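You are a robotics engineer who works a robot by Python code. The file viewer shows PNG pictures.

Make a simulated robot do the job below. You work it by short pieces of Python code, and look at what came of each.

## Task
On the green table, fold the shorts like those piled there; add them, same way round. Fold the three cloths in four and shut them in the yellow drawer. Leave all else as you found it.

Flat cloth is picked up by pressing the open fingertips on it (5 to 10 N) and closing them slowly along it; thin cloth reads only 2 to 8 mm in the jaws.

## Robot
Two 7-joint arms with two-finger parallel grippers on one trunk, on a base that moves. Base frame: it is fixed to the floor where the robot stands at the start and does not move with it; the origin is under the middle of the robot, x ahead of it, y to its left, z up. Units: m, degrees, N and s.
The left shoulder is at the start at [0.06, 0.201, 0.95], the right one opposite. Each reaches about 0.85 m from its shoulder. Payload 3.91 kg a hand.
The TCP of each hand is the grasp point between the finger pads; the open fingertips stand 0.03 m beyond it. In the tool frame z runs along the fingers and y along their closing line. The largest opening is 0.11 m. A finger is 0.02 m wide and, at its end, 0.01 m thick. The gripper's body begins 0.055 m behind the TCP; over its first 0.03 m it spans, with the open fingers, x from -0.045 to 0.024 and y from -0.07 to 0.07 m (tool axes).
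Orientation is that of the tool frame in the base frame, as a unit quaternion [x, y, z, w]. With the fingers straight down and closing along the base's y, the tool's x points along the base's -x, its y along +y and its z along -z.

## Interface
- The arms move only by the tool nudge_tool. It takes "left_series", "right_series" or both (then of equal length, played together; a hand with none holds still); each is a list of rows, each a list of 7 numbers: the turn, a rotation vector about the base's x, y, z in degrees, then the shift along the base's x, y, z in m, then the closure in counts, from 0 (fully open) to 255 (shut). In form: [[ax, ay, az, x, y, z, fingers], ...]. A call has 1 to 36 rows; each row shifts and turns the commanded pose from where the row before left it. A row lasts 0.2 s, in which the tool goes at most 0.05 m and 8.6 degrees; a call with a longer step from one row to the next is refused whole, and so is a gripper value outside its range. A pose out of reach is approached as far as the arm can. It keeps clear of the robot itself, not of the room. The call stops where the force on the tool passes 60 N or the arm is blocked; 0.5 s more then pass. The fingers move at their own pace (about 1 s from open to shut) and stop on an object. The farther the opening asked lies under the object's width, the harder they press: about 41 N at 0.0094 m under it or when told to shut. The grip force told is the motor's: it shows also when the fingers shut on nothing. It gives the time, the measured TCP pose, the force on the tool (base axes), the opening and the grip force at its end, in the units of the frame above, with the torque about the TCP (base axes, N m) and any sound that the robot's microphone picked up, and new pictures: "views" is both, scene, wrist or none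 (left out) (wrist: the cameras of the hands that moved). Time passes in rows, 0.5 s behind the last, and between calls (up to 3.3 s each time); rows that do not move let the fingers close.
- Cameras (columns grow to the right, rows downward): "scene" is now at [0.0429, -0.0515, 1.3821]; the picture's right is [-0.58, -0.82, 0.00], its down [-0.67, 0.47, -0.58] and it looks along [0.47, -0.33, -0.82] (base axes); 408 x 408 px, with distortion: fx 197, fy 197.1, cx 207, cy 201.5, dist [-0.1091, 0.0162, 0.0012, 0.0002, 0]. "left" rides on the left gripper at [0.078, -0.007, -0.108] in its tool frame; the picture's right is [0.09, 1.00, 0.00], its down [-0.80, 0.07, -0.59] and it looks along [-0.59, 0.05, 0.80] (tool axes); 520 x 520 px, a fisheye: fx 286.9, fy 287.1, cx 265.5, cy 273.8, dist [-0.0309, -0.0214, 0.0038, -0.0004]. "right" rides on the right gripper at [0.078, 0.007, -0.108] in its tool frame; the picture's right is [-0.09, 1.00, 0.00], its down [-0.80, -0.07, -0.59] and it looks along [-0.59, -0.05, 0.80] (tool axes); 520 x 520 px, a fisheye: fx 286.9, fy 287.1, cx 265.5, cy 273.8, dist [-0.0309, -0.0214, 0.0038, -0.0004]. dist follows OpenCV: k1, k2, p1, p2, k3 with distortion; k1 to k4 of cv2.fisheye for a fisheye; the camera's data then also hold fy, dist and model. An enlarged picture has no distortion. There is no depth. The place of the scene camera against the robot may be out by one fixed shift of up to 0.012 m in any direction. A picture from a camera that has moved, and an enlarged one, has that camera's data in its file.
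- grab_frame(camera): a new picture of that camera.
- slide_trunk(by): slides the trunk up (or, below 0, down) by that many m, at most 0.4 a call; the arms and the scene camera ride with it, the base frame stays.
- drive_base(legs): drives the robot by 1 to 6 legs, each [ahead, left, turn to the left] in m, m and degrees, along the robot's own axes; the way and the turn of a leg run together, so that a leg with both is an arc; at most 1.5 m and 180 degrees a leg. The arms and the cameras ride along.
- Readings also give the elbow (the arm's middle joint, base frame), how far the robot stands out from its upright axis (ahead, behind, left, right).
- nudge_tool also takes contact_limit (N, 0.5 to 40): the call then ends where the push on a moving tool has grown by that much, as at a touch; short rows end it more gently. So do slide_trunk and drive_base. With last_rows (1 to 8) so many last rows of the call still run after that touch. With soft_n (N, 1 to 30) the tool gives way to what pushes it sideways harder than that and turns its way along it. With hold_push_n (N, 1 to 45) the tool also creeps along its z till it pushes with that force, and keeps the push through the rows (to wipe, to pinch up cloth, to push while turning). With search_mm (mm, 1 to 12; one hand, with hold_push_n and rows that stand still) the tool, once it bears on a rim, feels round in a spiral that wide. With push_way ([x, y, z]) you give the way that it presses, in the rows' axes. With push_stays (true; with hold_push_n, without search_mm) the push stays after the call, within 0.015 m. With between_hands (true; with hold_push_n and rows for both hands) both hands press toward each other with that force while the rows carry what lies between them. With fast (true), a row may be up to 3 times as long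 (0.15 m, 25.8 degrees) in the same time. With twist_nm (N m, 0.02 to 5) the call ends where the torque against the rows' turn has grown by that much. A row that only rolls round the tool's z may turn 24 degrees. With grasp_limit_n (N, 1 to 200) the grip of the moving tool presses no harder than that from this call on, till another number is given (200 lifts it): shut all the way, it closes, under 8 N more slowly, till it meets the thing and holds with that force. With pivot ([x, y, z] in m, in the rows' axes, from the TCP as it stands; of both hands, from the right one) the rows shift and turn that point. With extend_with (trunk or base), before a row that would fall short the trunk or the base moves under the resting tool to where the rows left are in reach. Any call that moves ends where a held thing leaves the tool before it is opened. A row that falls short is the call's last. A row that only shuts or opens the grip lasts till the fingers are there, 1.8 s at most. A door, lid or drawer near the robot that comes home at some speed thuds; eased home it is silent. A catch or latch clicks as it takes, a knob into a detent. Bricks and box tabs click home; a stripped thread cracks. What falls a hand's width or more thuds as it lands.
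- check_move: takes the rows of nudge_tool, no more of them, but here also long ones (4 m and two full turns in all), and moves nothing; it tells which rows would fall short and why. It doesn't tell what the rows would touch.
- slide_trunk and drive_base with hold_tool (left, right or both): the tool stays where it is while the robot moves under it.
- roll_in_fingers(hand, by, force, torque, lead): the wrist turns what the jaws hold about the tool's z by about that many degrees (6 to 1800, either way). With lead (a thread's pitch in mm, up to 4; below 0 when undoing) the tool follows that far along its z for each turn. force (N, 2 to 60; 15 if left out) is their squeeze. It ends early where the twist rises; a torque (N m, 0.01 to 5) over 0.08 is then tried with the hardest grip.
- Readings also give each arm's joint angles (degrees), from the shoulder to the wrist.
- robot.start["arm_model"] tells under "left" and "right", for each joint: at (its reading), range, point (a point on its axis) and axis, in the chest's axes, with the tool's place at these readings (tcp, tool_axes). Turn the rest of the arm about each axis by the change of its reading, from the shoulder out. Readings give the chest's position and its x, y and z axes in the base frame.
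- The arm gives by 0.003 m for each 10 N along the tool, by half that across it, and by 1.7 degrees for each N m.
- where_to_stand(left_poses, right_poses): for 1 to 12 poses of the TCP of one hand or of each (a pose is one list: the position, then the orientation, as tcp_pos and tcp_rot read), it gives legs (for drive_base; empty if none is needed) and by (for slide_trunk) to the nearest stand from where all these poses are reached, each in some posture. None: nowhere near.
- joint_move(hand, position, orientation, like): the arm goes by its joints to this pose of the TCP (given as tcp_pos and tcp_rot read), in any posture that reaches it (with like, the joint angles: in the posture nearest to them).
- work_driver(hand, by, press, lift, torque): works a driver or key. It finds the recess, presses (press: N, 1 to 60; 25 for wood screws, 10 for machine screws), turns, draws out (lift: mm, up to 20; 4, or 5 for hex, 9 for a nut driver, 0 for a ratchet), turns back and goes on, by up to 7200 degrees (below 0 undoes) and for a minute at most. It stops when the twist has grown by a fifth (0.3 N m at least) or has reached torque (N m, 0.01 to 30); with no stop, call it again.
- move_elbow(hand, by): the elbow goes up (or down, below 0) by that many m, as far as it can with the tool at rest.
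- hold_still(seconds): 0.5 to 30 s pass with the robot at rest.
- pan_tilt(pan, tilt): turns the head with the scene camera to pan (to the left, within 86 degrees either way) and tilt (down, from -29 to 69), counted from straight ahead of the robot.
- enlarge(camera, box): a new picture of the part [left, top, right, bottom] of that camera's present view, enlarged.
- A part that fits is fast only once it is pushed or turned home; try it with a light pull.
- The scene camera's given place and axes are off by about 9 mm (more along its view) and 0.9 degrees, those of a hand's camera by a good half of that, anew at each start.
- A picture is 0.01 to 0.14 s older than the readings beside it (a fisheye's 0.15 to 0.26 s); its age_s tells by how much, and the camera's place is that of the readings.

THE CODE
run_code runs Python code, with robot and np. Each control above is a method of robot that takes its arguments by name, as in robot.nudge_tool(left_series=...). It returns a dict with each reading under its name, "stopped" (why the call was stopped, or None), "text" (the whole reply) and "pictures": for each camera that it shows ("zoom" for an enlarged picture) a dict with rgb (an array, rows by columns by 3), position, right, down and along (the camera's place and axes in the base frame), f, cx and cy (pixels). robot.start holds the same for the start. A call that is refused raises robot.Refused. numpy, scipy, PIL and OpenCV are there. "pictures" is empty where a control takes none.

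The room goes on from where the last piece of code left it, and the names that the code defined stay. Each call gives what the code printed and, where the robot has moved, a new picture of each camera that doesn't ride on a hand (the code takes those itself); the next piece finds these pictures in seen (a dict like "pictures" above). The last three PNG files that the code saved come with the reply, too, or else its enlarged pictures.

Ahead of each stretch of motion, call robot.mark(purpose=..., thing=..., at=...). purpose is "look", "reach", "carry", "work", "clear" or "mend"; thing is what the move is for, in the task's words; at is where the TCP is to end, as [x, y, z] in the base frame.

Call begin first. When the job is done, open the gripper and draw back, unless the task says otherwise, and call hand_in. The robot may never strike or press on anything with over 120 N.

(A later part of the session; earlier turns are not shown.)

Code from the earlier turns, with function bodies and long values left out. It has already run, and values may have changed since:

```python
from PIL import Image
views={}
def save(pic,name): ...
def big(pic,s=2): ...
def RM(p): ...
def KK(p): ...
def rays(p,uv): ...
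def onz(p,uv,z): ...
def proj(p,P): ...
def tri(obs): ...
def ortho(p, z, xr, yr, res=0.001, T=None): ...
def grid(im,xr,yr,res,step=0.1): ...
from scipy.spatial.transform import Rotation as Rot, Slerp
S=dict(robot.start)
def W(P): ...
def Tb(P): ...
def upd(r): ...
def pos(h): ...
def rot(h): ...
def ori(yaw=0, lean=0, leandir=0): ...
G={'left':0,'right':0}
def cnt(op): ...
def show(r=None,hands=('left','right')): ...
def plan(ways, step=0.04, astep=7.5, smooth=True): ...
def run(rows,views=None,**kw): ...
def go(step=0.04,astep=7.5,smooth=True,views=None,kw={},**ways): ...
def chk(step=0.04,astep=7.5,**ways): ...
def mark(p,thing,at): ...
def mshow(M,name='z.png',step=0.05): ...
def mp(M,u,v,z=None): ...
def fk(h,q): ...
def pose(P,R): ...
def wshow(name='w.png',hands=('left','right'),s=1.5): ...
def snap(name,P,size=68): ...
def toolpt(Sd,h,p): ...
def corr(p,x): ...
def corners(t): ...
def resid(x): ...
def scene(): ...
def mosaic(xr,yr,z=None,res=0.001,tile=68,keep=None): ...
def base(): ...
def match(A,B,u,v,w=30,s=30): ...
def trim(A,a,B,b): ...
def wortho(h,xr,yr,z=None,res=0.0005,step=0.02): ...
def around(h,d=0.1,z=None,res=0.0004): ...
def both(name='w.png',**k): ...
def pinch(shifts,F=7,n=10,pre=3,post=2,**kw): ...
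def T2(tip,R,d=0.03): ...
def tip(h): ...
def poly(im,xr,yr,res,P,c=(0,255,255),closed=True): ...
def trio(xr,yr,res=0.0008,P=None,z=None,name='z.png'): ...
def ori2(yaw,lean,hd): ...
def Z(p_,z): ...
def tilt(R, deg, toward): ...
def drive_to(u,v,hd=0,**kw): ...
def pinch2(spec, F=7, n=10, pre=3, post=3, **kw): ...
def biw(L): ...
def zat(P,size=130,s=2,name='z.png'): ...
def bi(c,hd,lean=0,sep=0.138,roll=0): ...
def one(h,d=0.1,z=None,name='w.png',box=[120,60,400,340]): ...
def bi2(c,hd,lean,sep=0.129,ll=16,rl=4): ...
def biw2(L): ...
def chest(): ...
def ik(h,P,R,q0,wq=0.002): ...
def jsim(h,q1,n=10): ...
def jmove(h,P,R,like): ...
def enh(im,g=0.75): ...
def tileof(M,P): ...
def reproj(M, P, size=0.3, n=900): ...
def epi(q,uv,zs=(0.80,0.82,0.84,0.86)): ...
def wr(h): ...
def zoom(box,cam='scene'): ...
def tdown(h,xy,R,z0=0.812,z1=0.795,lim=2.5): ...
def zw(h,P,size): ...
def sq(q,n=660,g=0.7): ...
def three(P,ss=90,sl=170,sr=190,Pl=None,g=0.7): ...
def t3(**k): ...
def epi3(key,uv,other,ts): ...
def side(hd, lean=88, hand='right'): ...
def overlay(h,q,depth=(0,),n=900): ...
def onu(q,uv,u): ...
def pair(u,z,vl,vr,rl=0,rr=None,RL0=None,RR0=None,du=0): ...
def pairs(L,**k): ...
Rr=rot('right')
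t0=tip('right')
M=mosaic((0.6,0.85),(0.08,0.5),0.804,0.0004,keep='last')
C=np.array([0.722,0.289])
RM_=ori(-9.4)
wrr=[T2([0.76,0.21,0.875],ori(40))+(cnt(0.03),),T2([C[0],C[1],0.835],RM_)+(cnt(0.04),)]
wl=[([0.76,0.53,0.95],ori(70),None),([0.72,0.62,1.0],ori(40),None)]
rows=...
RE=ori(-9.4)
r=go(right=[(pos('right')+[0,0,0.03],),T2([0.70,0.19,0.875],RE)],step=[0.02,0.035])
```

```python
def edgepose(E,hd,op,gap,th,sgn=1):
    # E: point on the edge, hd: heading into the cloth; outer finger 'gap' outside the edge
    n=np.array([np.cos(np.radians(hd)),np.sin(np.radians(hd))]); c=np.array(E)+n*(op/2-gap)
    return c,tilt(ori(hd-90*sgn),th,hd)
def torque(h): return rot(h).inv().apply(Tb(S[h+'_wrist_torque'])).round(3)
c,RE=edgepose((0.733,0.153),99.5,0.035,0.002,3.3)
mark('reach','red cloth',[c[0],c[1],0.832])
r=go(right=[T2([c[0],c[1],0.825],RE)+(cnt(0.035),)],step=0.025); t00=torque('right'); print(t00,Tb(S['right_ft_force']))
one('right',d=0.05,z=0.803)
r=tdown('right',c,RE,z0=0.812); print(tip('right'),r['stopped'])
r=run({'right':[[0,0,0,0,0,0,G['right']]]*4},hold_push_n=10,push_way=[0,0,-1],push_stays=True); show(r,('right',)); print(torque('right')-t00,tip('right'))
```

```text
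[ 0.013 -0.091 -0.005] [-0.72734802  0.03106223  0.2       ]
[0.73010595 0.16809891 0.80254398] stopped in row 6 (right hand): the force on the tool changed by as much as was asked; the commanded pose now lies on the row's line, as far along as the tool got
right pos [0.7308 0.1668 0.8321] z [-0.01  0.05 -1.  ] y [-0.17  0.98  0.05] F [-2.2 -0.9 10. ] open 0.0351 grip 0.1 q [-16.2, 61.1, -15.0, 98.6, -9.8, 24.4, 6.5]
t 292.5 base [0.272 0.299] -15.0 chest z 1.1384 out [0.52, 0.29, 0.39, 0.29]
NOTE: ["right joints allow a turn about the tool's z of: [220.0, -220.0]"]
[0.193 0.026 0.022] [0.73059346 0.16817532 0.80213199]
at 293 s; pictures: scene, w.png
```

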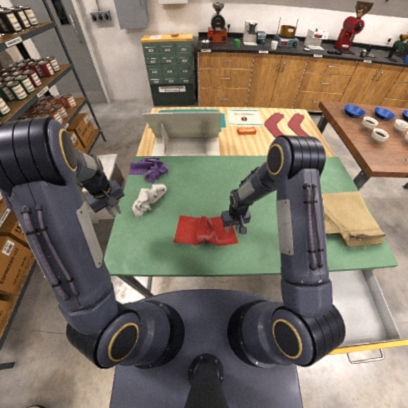

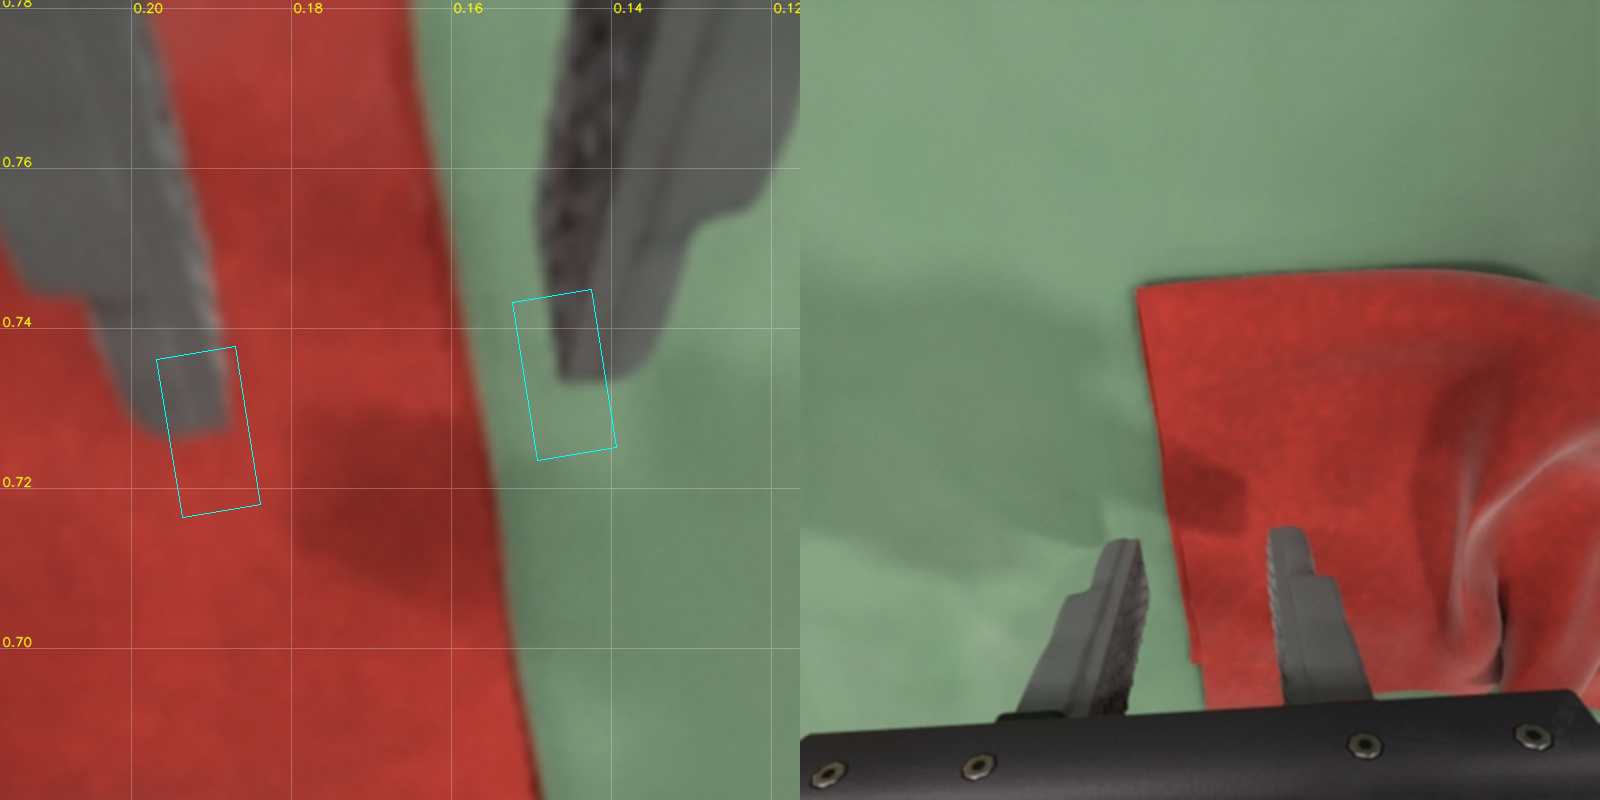

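```python
def rollrow(h,deg):
    # turn about the tool's x, pivot at the fingertips
    R=rot(h); ax=R.apply([1,0,0]); Rn=Rot.from_rotvec(ax*np.radians(deg))
    sh=R.apply([0,0,0.03])-(Rn*R).apply([0,0,0.03])
    return [*map(float,W(ax*deg)),*map(float,W(sh)),G[h]]
def loady(h,t00):
    F=rot(h).inv().apply(Tb(S[h+'_ft_force'])); t=torque(h)-t00
    return (t[0]+0.03*F[1])/F[2]
print(loady('right',t00), rot('right').apply([1,0,0]))
# +y finger lower <=> y axis turns toward +z_tool <=> positive turn about tool x
r=run({'right':[rollrow('right',1.0)]+[[0,0,0,0,0,0,G['right']]]*3},hold_push_n=10,push_way=[0,0,-1],push_stays=True); show(r,('right',)); print(loady('right',t00),tip('right'),np.degrees(np.arcsin(rot('right').apply([0,1,0])[2])))
```

```text
-0.018958727643742738 [-0.98599813 -0.1667386  -0.00243275]
right pos [0.7307 0.167  0.832 ] z [-0.01  0.04 -1.  ] y [-0.17  0.99  0.04] F [-2.1  0.4  9.9] open 0.0351 grip 0.0 q [-16.7, 61.2, -15.3, 98.6, -9.8, 24.5, 6.8]
t 293.5 base [0.272 0.299] -15.0 chest z 1.1384 out [0.52, 0.29, 0.39, 0.29]
NOTE: ["right joints allow a turn about the tool's z of: [220.0, -220.0]"]
-0.009930316623531176 [0.73052401 0.1681816  0.80202407] 2.295063304169283
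at 294 s; pictures: scene
```

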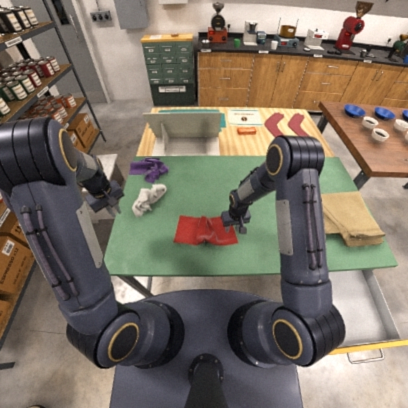

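```python
def closerows(h,w1,n,dth,side=1,frac=1.0):
    # close to w1; finger on tool side 'side' (+1: +y) stays put; dth: extra tilt that lowers the other finger
    w0=0.11*(1-G[h]/255); R=rot(h); y=R.apply([0,1,0])*[1,1,0]; rows=[]; rr=rollrow(h,-side*dth/n)
    for i in range(n):
        sh=W(side*y*(w0-max(w1,0.004))/2/n*frac)+rr[3:6]
        rows.append([*rr[:3],*map(float,sh),float(round(cnt(w0+(w1-w0)*(i+1)/n)))])
    return rows
mark('work','red cloth',pos('right')+[0,0.015,0])
rows=closerows('right',0.017,5,1.0)
r=run({'right':rows},hold_push_n=10,push_way=[0,0,-1],push_stays=True); show(r,('right',)); print(loady('right',t00))
one('right',d=0.05,z=0.803,box=[170,130,350,310])
```

```text
right pos [0.7301 0.1747 0.832 ] z [-0.    0.06 -1.  ] y [-0.17  0.98  0.06] F [-0.4 -2.3  9.4] open 0.017 grip 0.0 q [-16.6, 61.3, -14.4, 98.7, -9.4, 24.1, 6.8]
t 294.9 base [0.272 0.299] -15.0 chest z 1.1384 out [0.52, 0.29, 0.39, 0.29]
NOTE: ["right joints allow a turn about the tool's z of: [220.0, -220.0]"]
0.011158352787452834
at 295 s; pictures: scene, w.png
```

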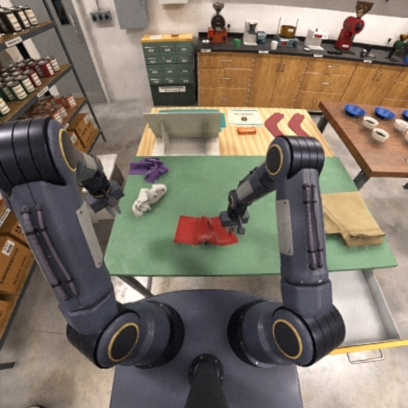

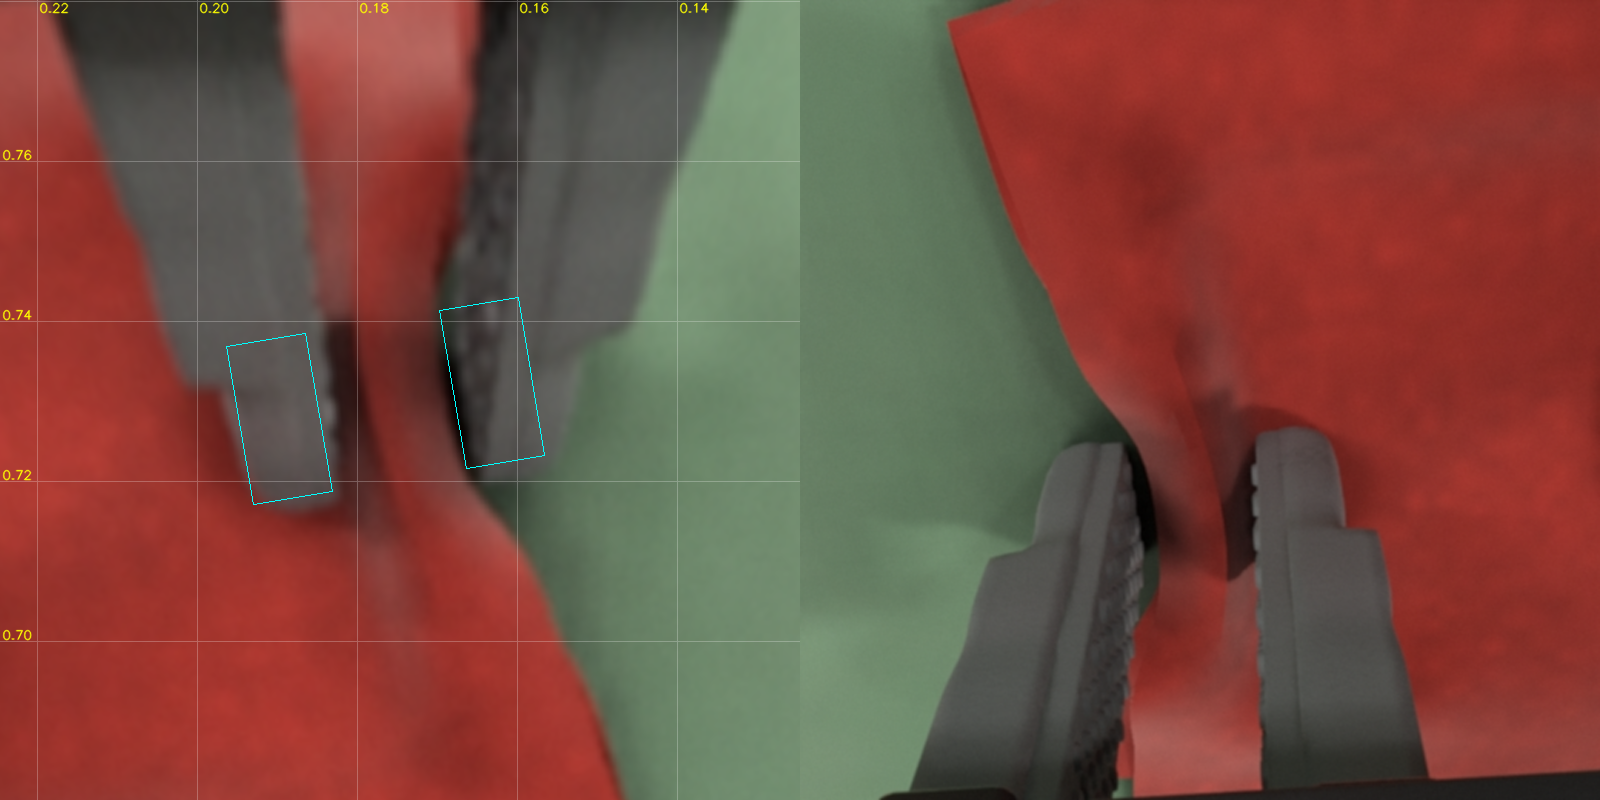

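```python
rows=closerows('right',0.0,4,3.0)+[[0,0,0,0,0,0,255.]]*3
r=run({'right':rows},hold_push_n=8,push_way=[0,0,-1]); show(r,('right',))
t0=tip('right')
if S['right_opening']>0.0035:
    RV=ori(9.5)
    wrr=[T2(t0+[0,0.003,0.03],RV),T2(t0+[-0.008,0.045,0.16],RV),T2(t0+[-0.01,0.06,0.32],ori(5))]
    mark('carry','red cloth',wrr[-1][0])
    r=go(right=wrr,step=0.03); show(r,('right',))
    V3=three(tip('right')-[0,0,0.14],ss=110,sl=260,sr=200)
```

```text
right pos [0.7292 0.1799 0.8321] z [-0.01  0.11 -0.99] y [-0.17  0.98  0.11] F [-1.1 -1.4  6.5] open 0.0049 grip 40.8 q [-13.5, 60.7, -11.3, 98.6, -8.7, 24.3, 4.6]
t 296.5 base [0.272 0.299] -15.0 chest z 1.1384 out [0.52, 0.29, 0.39, 0.29]
NOTE: ["right joints allow a turn about the tool's z of: [220.0, -220.0]"]
right pos [0.7178 0.2427 1.1488] z [-0. -0. -1.] y [-0.09  1.   -0.  ] F [-0.9  0.2 -0.2] open 0.0046 grip 41.5 q [-42.7, 31.4, -18.5, 87.0, -8.9, 72.1, 22.6]
t 299.7 base [0.272 0.299] -15.0 chest z 1.1384 out [0.5, 0.29, 0.39, 0.3]
NOTE: ["right joints allow a turn about the tool's z of: [200.0, -220.0]"]
at 300 s; pictures: scene, z.png
```

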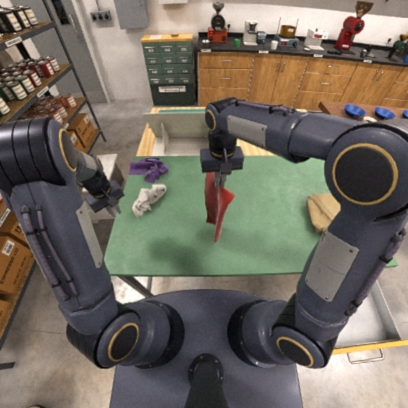

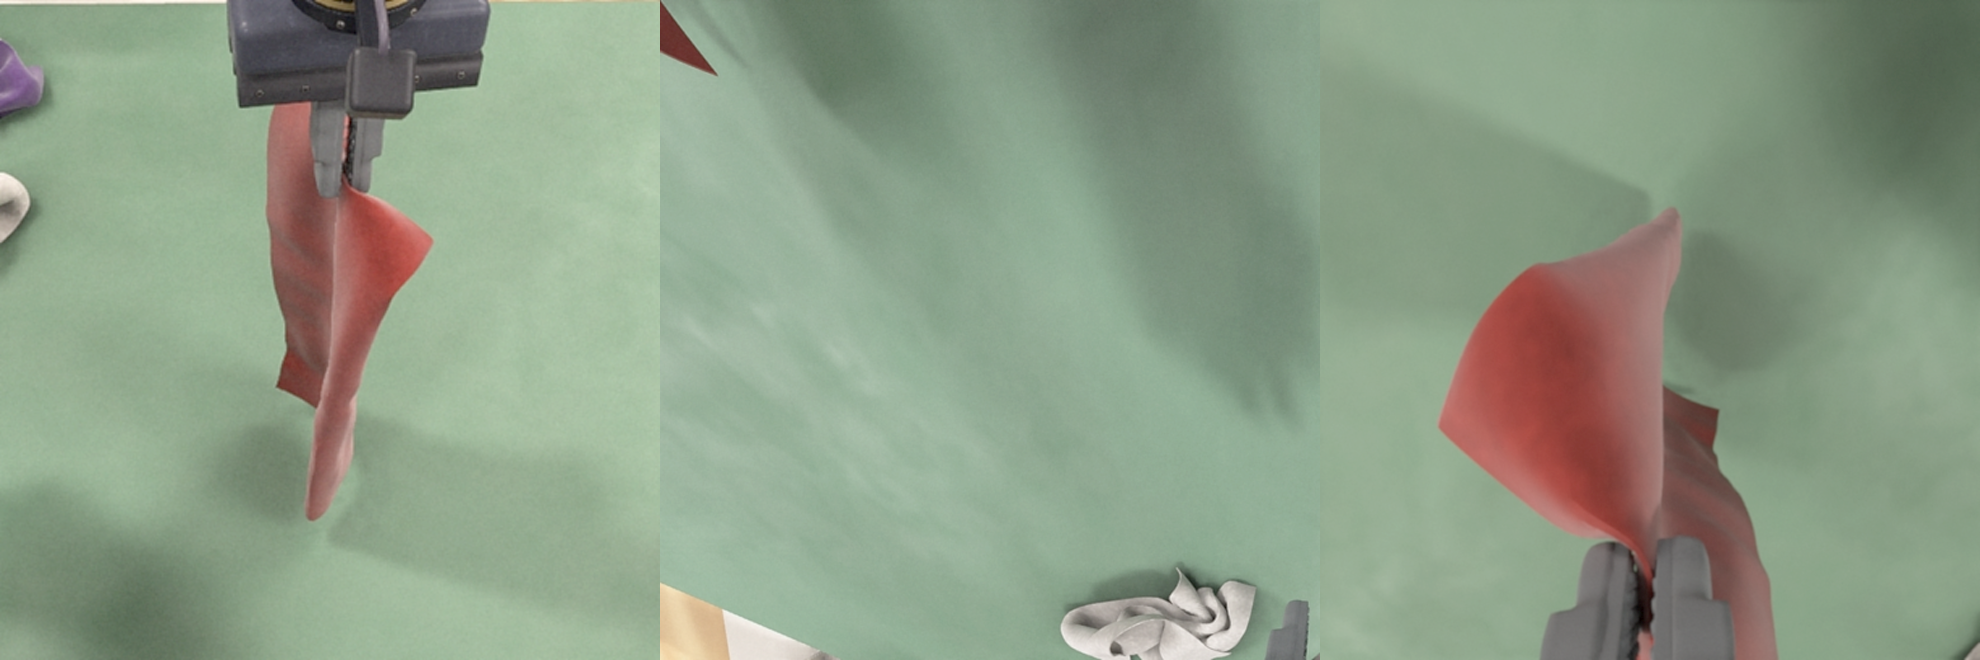

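```python
mark('carry','red cloth',[0.385,-0.225,1.05])
r=drive_to(0.07,-0.02,0); show(r)
qd=zat([0.40,-0.30,0.72],150); views['dr1']=qd
```

```text
left pos [0.5079 0.3058 1.0001] z [ 0. -0. -1.] y [-0.66  0.75 -0.  ] F [0.1 0.3 0. ] open 0.0124 grip 0.0 q [-20.8, 34.8, -49.2, 102.3, 10.0, 46.1, 13.8]
right pos [ 0.5163 -0.0711  1.1489] z [-0. -0. -1.] y [-0.12  0.99 -0.  ] F [-0.9  0.3 -0.5] open 0.0046 grip 40.9 q [-42.7, 31.4, -18.5, 87.0, -8.9, 72.1, 22.6]
t 303.1 base [ 0.065 -0.029] -13.8 chest z 1.1384 out [0.5, 0.29, 0.39, 0.3]
at 303 s; pictures: scene, z.png
```

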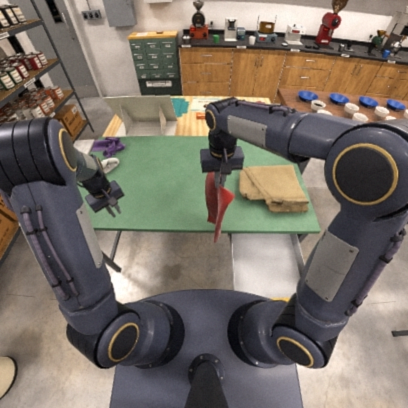

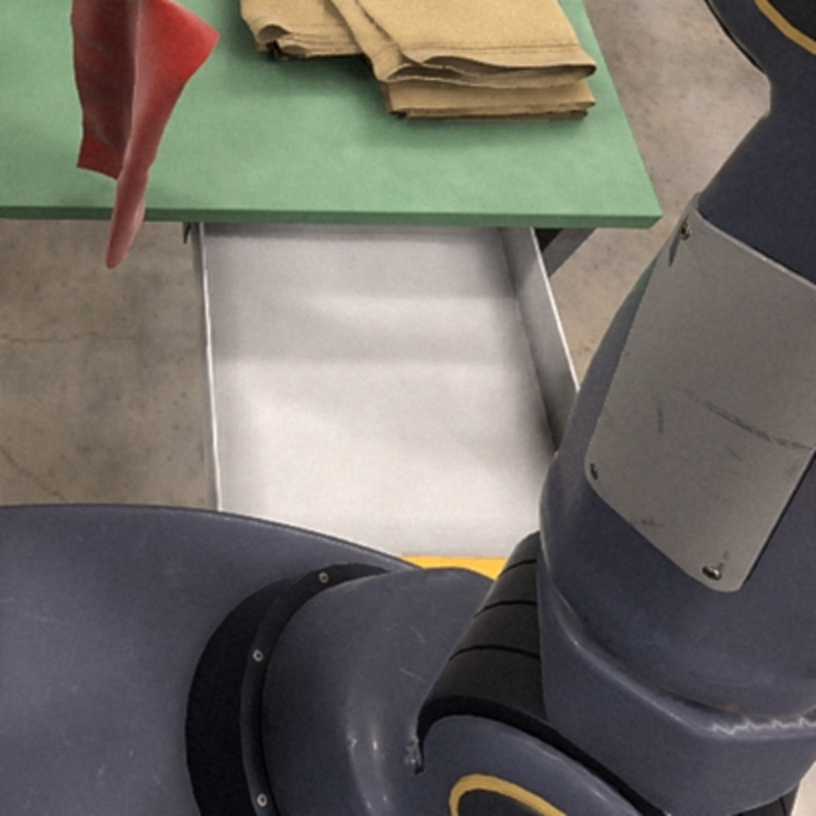

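```python
for z in (0.74,0.75,0.76,0.77):
    print(z,Tb(onz(qd,np.array([(211,400),(560,340),(450,557)])/2,z)).round(3).tolist())
for z in (0.665,0.675,0.685): print(z,Tb(onz(qd,np.array([(536,380),(400,228)])/2,z)).round(3).tolist())
```

```text
0.74 [[0.374, -0.146, 0.74], [0.427, -0.463, 0.74], [0.252, -0.324, 0.74]]
0.75 [[0.371, -0.145, 0.75], [0.423, -0.458, 0.75], [0.25, -0.321, 0.75]]
0.76 [[0.368, -0.143, 0.76], [0.419, -0.452, 0.76], [0.249, -0.317, 0.76]]
0.77 [[0.365, -0.142, 0.77], [0.416, -0.447, 0.77], [0.247, -0.314, 0.77]]
0.665 [[0.415, -0.467, 0.665], [0.575, -0.369, 0.665]]
0.675 [[0.412, -0.462, 0.675], [0.57, -0.365, 0.675]]
0.685 [[0.409, -0.457, 0.685], [0.565, -0.362, 0.685]]
at 303 s; pictures: none, as the robot has not moved
```

```python
RV=ori(-1)
wrr=[T2([0.42,-0.15,1.07],RV),T2([0.385,-0.20,1.045],RV),T2([0.385,-0.205,0.975],RV),T2([0.385,-0.222,0.948],RV),T2([0.385,-0.27,0.91],RV),T2([0.385,-0.34,0.855],RV),T2([0.385,-0.405,0.803],RV)]
c=chk(step=0.025,right=wrr+[T2([0.385,-0.245,0.69],RV)]); print(c)
if c.startswith('every'):
    mark('carry','red cloth',wrr[-1][0])
    r=go(right=wrr,step=[0.03,0.025,0.025,0.018,0.018,0.018,0.018]); show(r,('right',))
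    def duo(h,xr,yr,z,res=0.0005,name='z.png',g=0.85):
        a=wortho(h,xr,yr,z,res,0.05); M=mosaic(xr,yr,z,res,keep='last'); Image.fromarray(enh(np.hstack([a,grid(M['im'],xr,yr,res,0.05)]),g)).save(name)
    duo('right',(0.22,0.56),(-0.50,-0.12),0.677); wshow(hands=('right',))
```

```text
every row is in reach
right pos [ 0.3854 -0.4051  0.8338] z [ 0. -0. -1.] y [ 0.02  1.   -0.  ] F [-0.9 -0.  -0.1] open 0.0046 grip 41.3 q [21.4, 41.6, -19.3, 120.0, -25.7, 9.0, -8.8]
t 311.6 base [ 0.065 -0.029] -13.8 chest z 1.1384 out [0.5, 0.29, 0.39, 0.44]
NOTE: ["right joints allow a turn about the tool's z of: [270.0, -200.0]"]
at 312 s; pictures: scene, z.png, w.png
```

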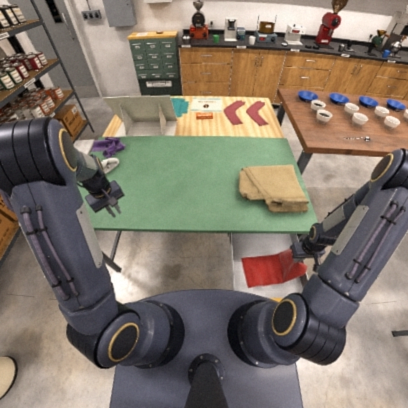

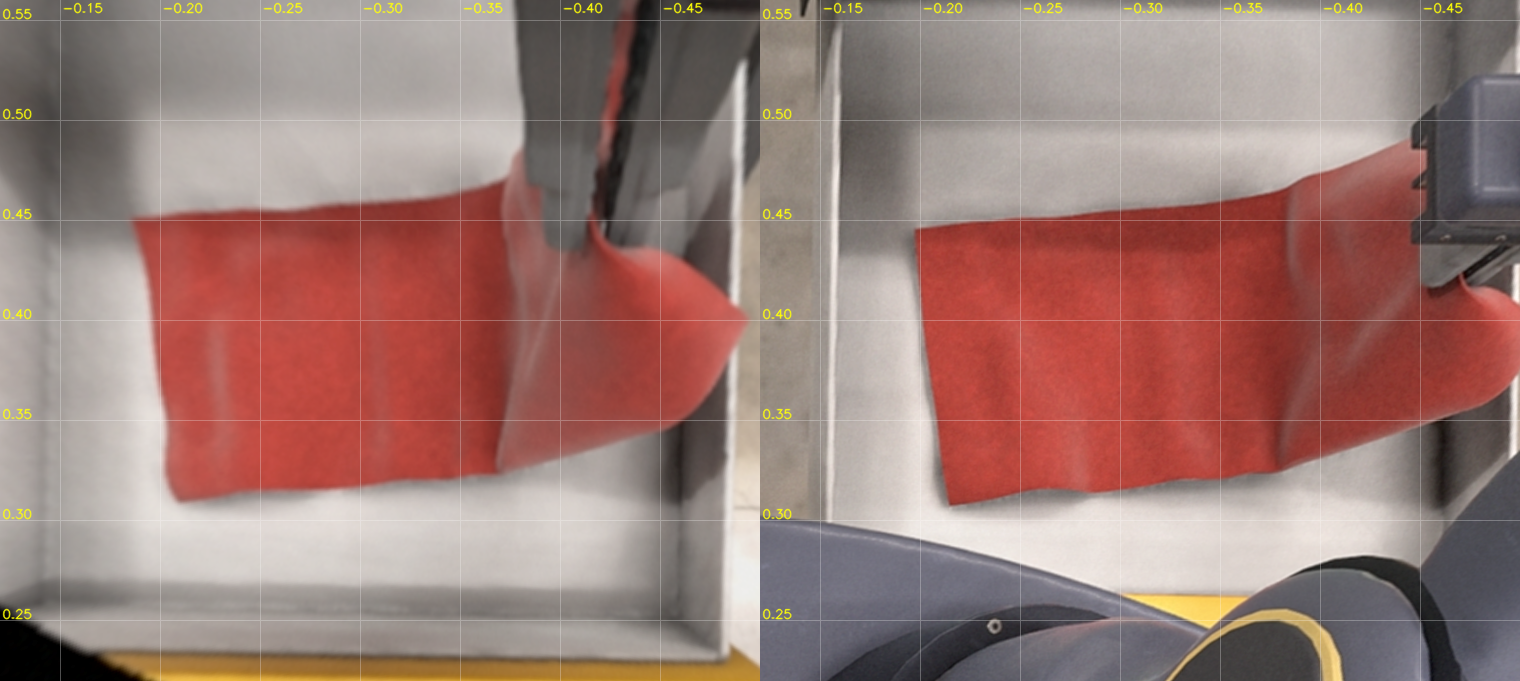

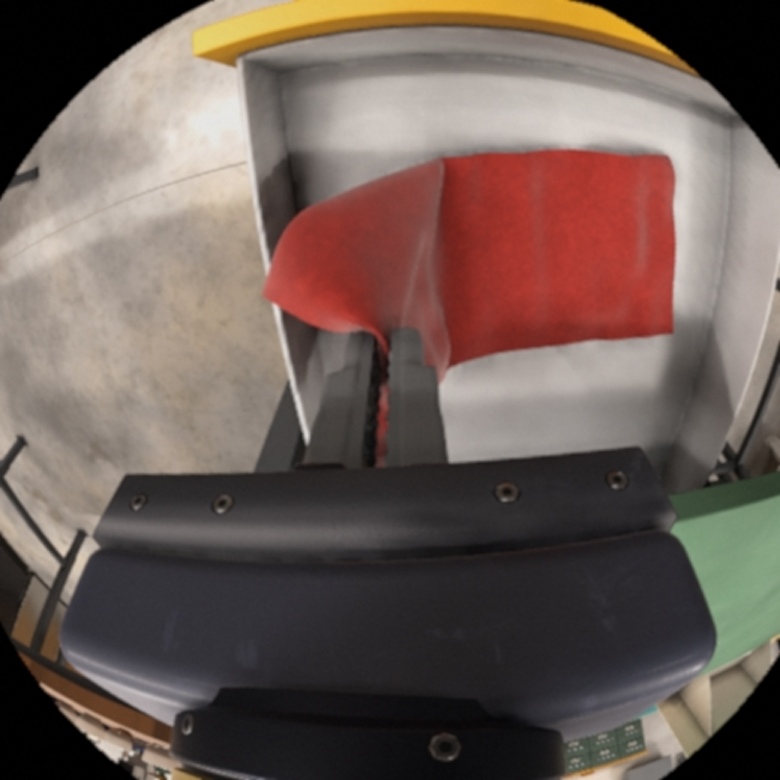

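```python
print(tip('right'),tip('left'),base())
```

```text
[ 0.38543547 -0.4052377   0.80380024] [0.50803225 0.30489108 0.9702003 ] (array([ 0.06528439, -0.02947403]), np.float64(-0.3000000000000007))
at 312 s; pictures: none, as the robot has not moved
```

```python
a=zat([0.38,-0.30,0.70],110,name=None); b=wr('right')
Image.fromarray(np.hstack([sq(a,800,0.8),sq(b,800,0.8)])).save('z.png'); show()
```

```text
left pos [0.508  0.305  1.0002] z [ 0. -0. -1.] y [-0.66  0.75 -0.  ] F [-0.   0.1 -0.1] open 0.0124 grip 0.0 q [-20.8, 34.8, -49.2, 102.3, 10.0, 46.1, 13.8]
right pos [ 0.3854 -0.4051  0.8338] z [ 0. -0. -1.] y [ 0.02  1.   -0.  ] F [-0.9 -0.  -0.1] open 0.0046 grip 41.3 q [21.4, 41.6, -19.3, 120.0, -25.7, 9.0, -8.8]
t 311.6 base [ 0.065 -0.029] -13.8 chest z 1.1384 out [0.5, 0.29, 0.39, 0.44]
at 312 s; pictures: z.png
```

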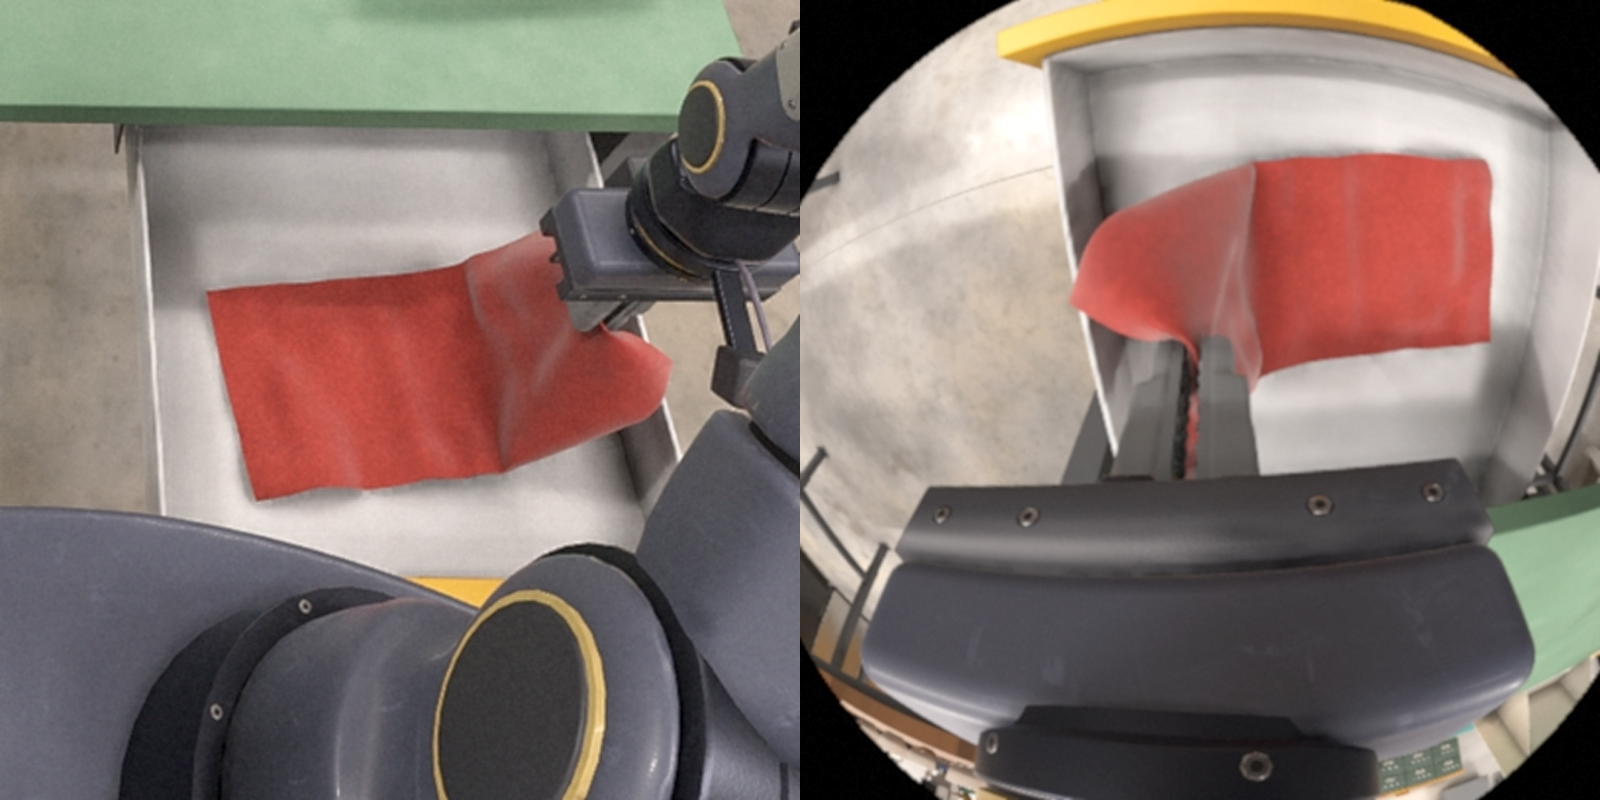

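```python
mark('work','red cloth',[0.378,-0.243,0.725])
R5=ori(4)
ways=[T2([0.385,-0.37,0.80],ori(0)),T2([0.383,-0.31,0.775],ori(2)),T2([0.38,-0.268,0.727],R5),T2([0.379,-0.25,0.70],R5)]
print(chk(0.02,5,right=ways))
r=go(right=ways,step=0.018); show(r,('right',))
a=zat([0.38,-0.30,0.70],110,name=None); b=wr('right')
Image.fromarray(np.hstack([sq(a,800,0.8),sq(b,800,0.8)])).save('z.png')
```

```text
every row is in reach
right pos [ 0.3788 -0.2495  0.7299] z [-0.  0. -1.] y [-0.06  1.    0.  ] F [-0.7  0.   0.3] open 0.0046 grip 40.5 q [-4.6, 73.2, -23.6, 120.5, -11.2, -13.6, 4.9]
t 314.6 base [ 0.065 -0.029] -13.8 chest z 1.1384 out [0.5, 0.29, 0.39, 0.29]
NOTE: ["right joints allow a turn about the tool's z of: [310.0, -260.0]"]
at 315 s; pictures: scene, z.png
```

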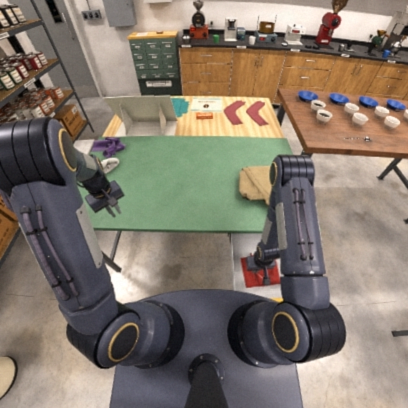

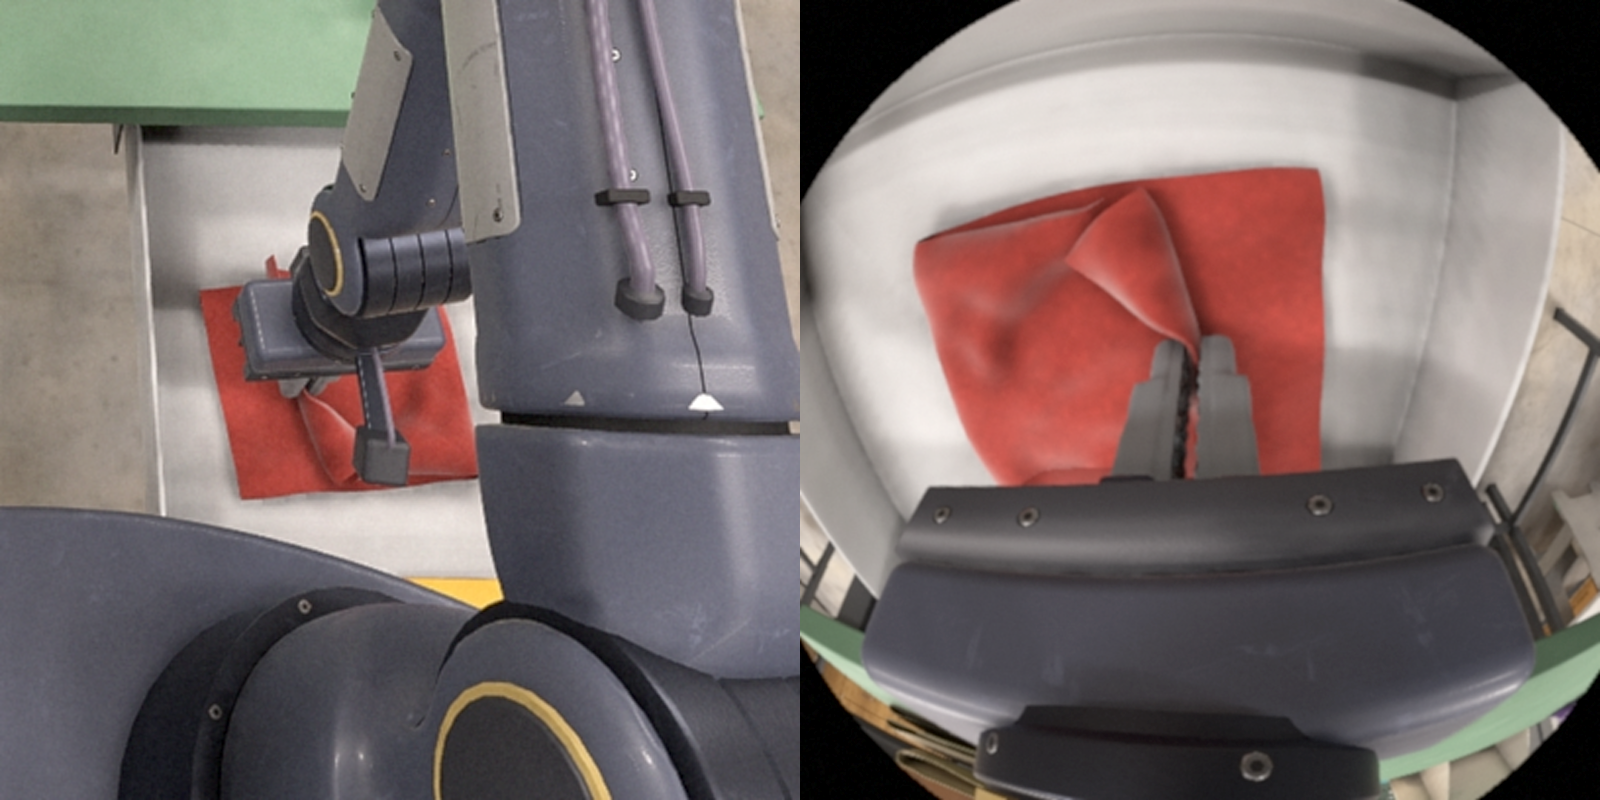

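```python
duo('right',(0.26,0.52),(-0.44,-0.14),0.679,res=0.0004)
```

```text
at 315 s; pictures: z.png
```

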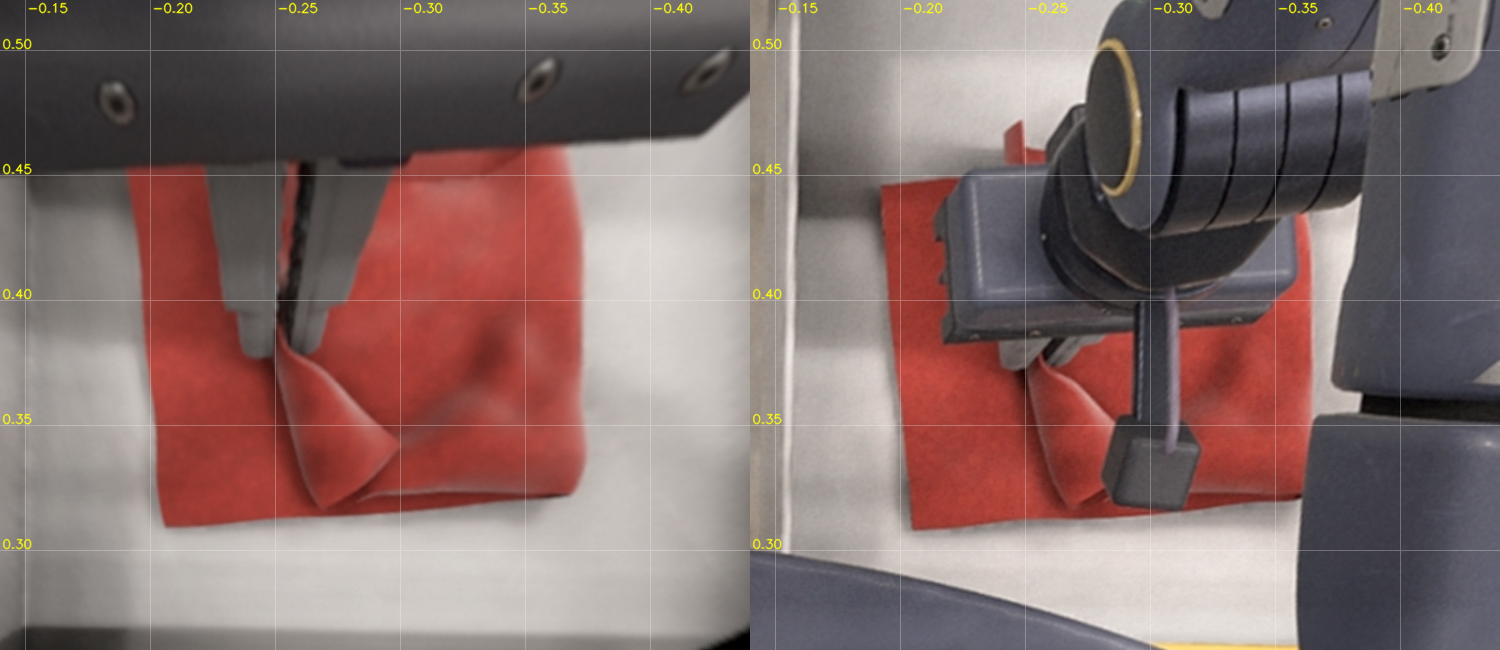

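```python
mark('work','red cloth',[0.378,-0.234,0.712])
r=go(right=[T2([0.378,-0.234,0.690],R5),T2([0.378,-0.233,0.672],R5)],step=[0.008,0.004],smooth=False,kw=dict(contact_limit=2.5)); show(r,('right',)); print(tip('right'))
duo('right',(0.26,0.52),(-0.44,-0.14),0.679,res=0.0004)
```

```text
STOPPED: stopped in row 6 (right hand): the force on the tool changed by as much as was asked; the commanded pose now lies on the row's line, as far along as the tool got
right pos [ 0.3776 -0.2338  0.717 ] z [-0.  0. -1.] y [-0.07  1.    0.  ] F [-0.7 -0.1  1.8] open 0.0046 grip 40.7 q [-6.6, 76.6, -22.9, 119.1, -9.2, -14.5, 5.7]
t 316.6 base [ 0.065 -0.029] -13.8 chest z 1.1383 out [0.5, 0.29, 0.39, 0.29]
NOTE: ["right joints allow a turn about the tool's z of: [310.0, -270.0]", "stopped in row 6 (right hand): the force on the tool changed by as much as was asked; the commanded pose now lies on the row's line, as far along as the tool got"]
[ 0.37760568 -0.23374842  0.68700006]
at 317 s; pictures: scene, z.png
```

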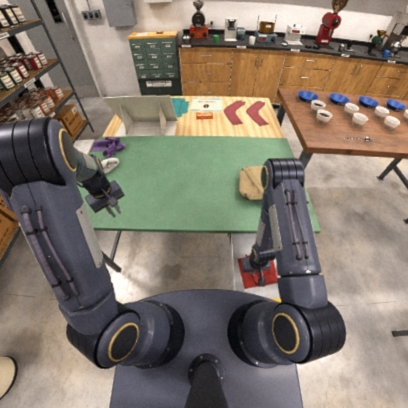

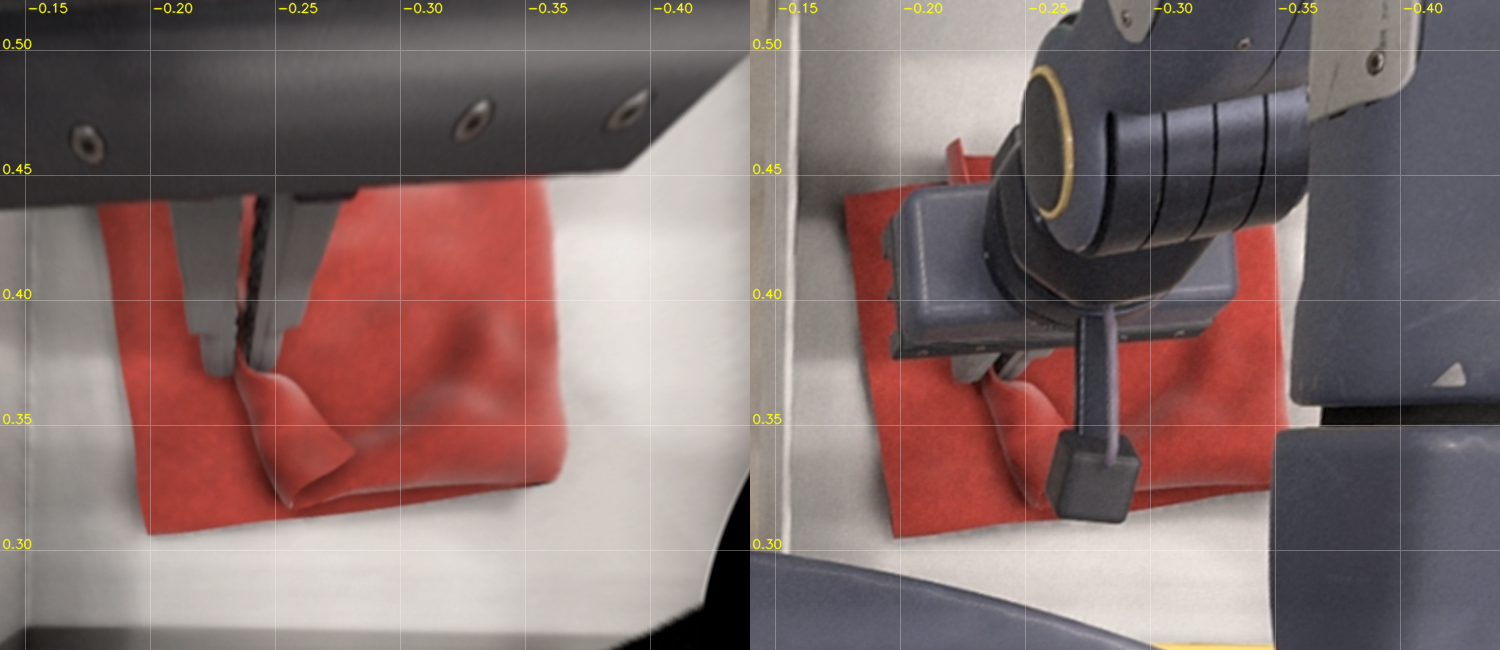

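```python
mark('clear','red cloth',[0.376,-0.195,0.72])
r=go(right=[T2([0.3776,-0.234,0.690],R5)+(cnt(0.018),),T2([0.3776,-0.234,0.690],R5)+(cnt(0.018),),T2([0.3776,-0.233,0.690],R5)+(cnt(0.018),),T2([0.376,-0.205,0.690],R5)],step=0.008,smooth=False); show(r,('right',)); print(tip('right'))
duo('right',(0.26,0.52),(-0.44,-0.14),0.683,res=0.0004)
```

```text
right pos [ 0.3756 -0.205   0.7193] z [-0.  0. -1.] y [-0.07  1.    0.  ] F [-0.7 -0.2 -0.3] open 0.0186 grip 0.0 q [-11.9, 78.1, -21.6, 119.5, -5.3, -14.4, 7.8]
t 318.4 base [ 0.065 -0.029] -13.8 chest z 1.1384 out [0.5, 0.29, 0.39, 0.29]
NOTE: ["right joints allow a turn about the tool's z of: [300.0, -270.0]"]
[ 0.37556059 -0.20492451  0.68930012]
at 318 s; pictures: scene, z.png
```

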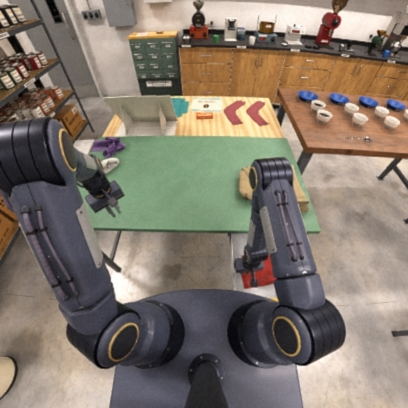

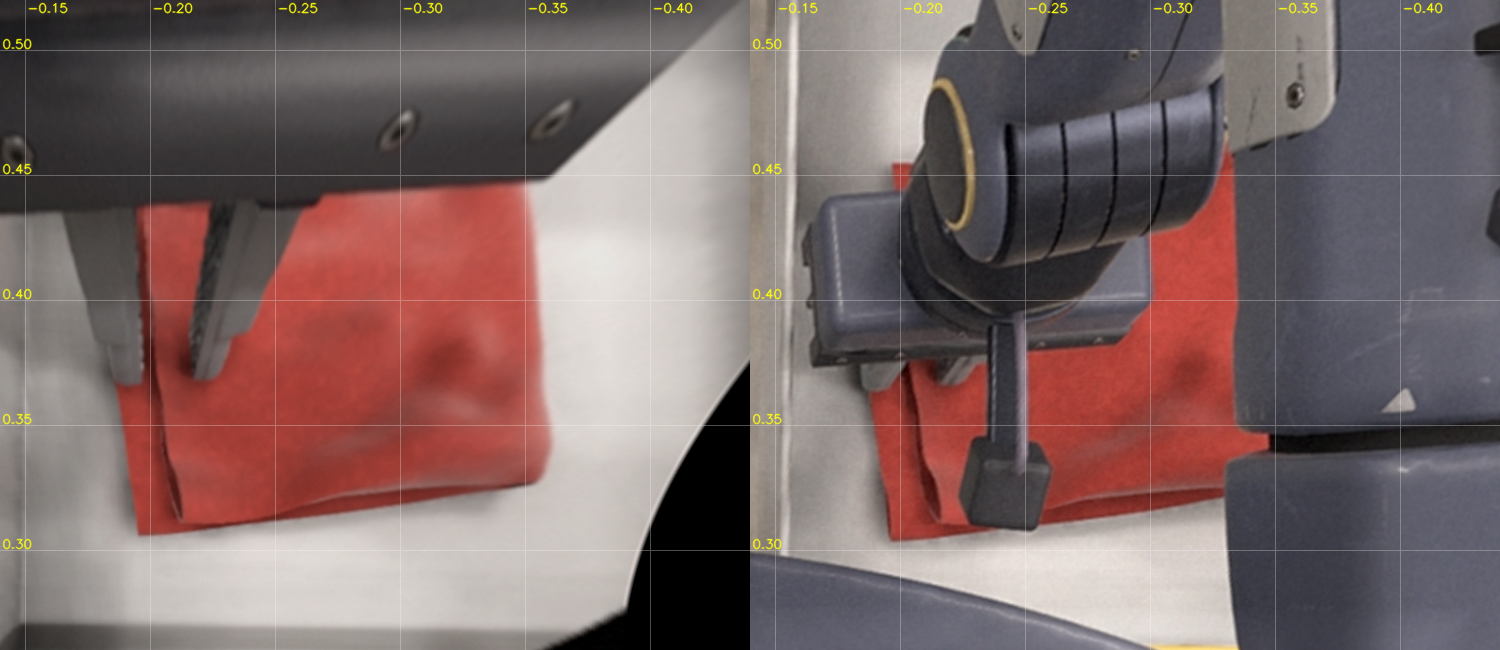

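```python
mark('clear','red cloth',[0.47,-0.10,1.0])
ways=[T2([0.376,-0.203,0.74],R5),T2([0.39,-0.18,0.86],R5),T2([0.47,-0.10,0.97],ori(10))+(cnt(0.028),)]
print(chk(0.04,7,right=ways))
r=go(right=ways,step=[0.025,0.04,0.045]); show(r,('right',))
a=zat([0.38,-0.29,0.69],100,name=None); b=zat([1.0,0.58,0.81],75,name=None)
Image.fromarray(np.hstack([sq(a,800,0.8),sq(b,800,0.8)])).save('z.png')
```

```text
every row is in reach
right pos [ 0.4706 -0.1007  0.9997] z [ 0.  0. -1.] y [-0.17  0.98  0.  ] F [-0.6  0.1 -0.2] open 0.0286 grip 0.1 q [-44.3, 38.4, -27.6, 110.3, -2.9, 41.9, 13.1]
t 321.6 base [ 0.065 -0.029] -13.8 chest z 1.1384 out [0.5, 0.29, 0.39, 0.3]
NOTE: ["right joints allow a turn about the tool's z of: [210.0, -230.0]"]
at 322 s; pictures: scene, z.png
```

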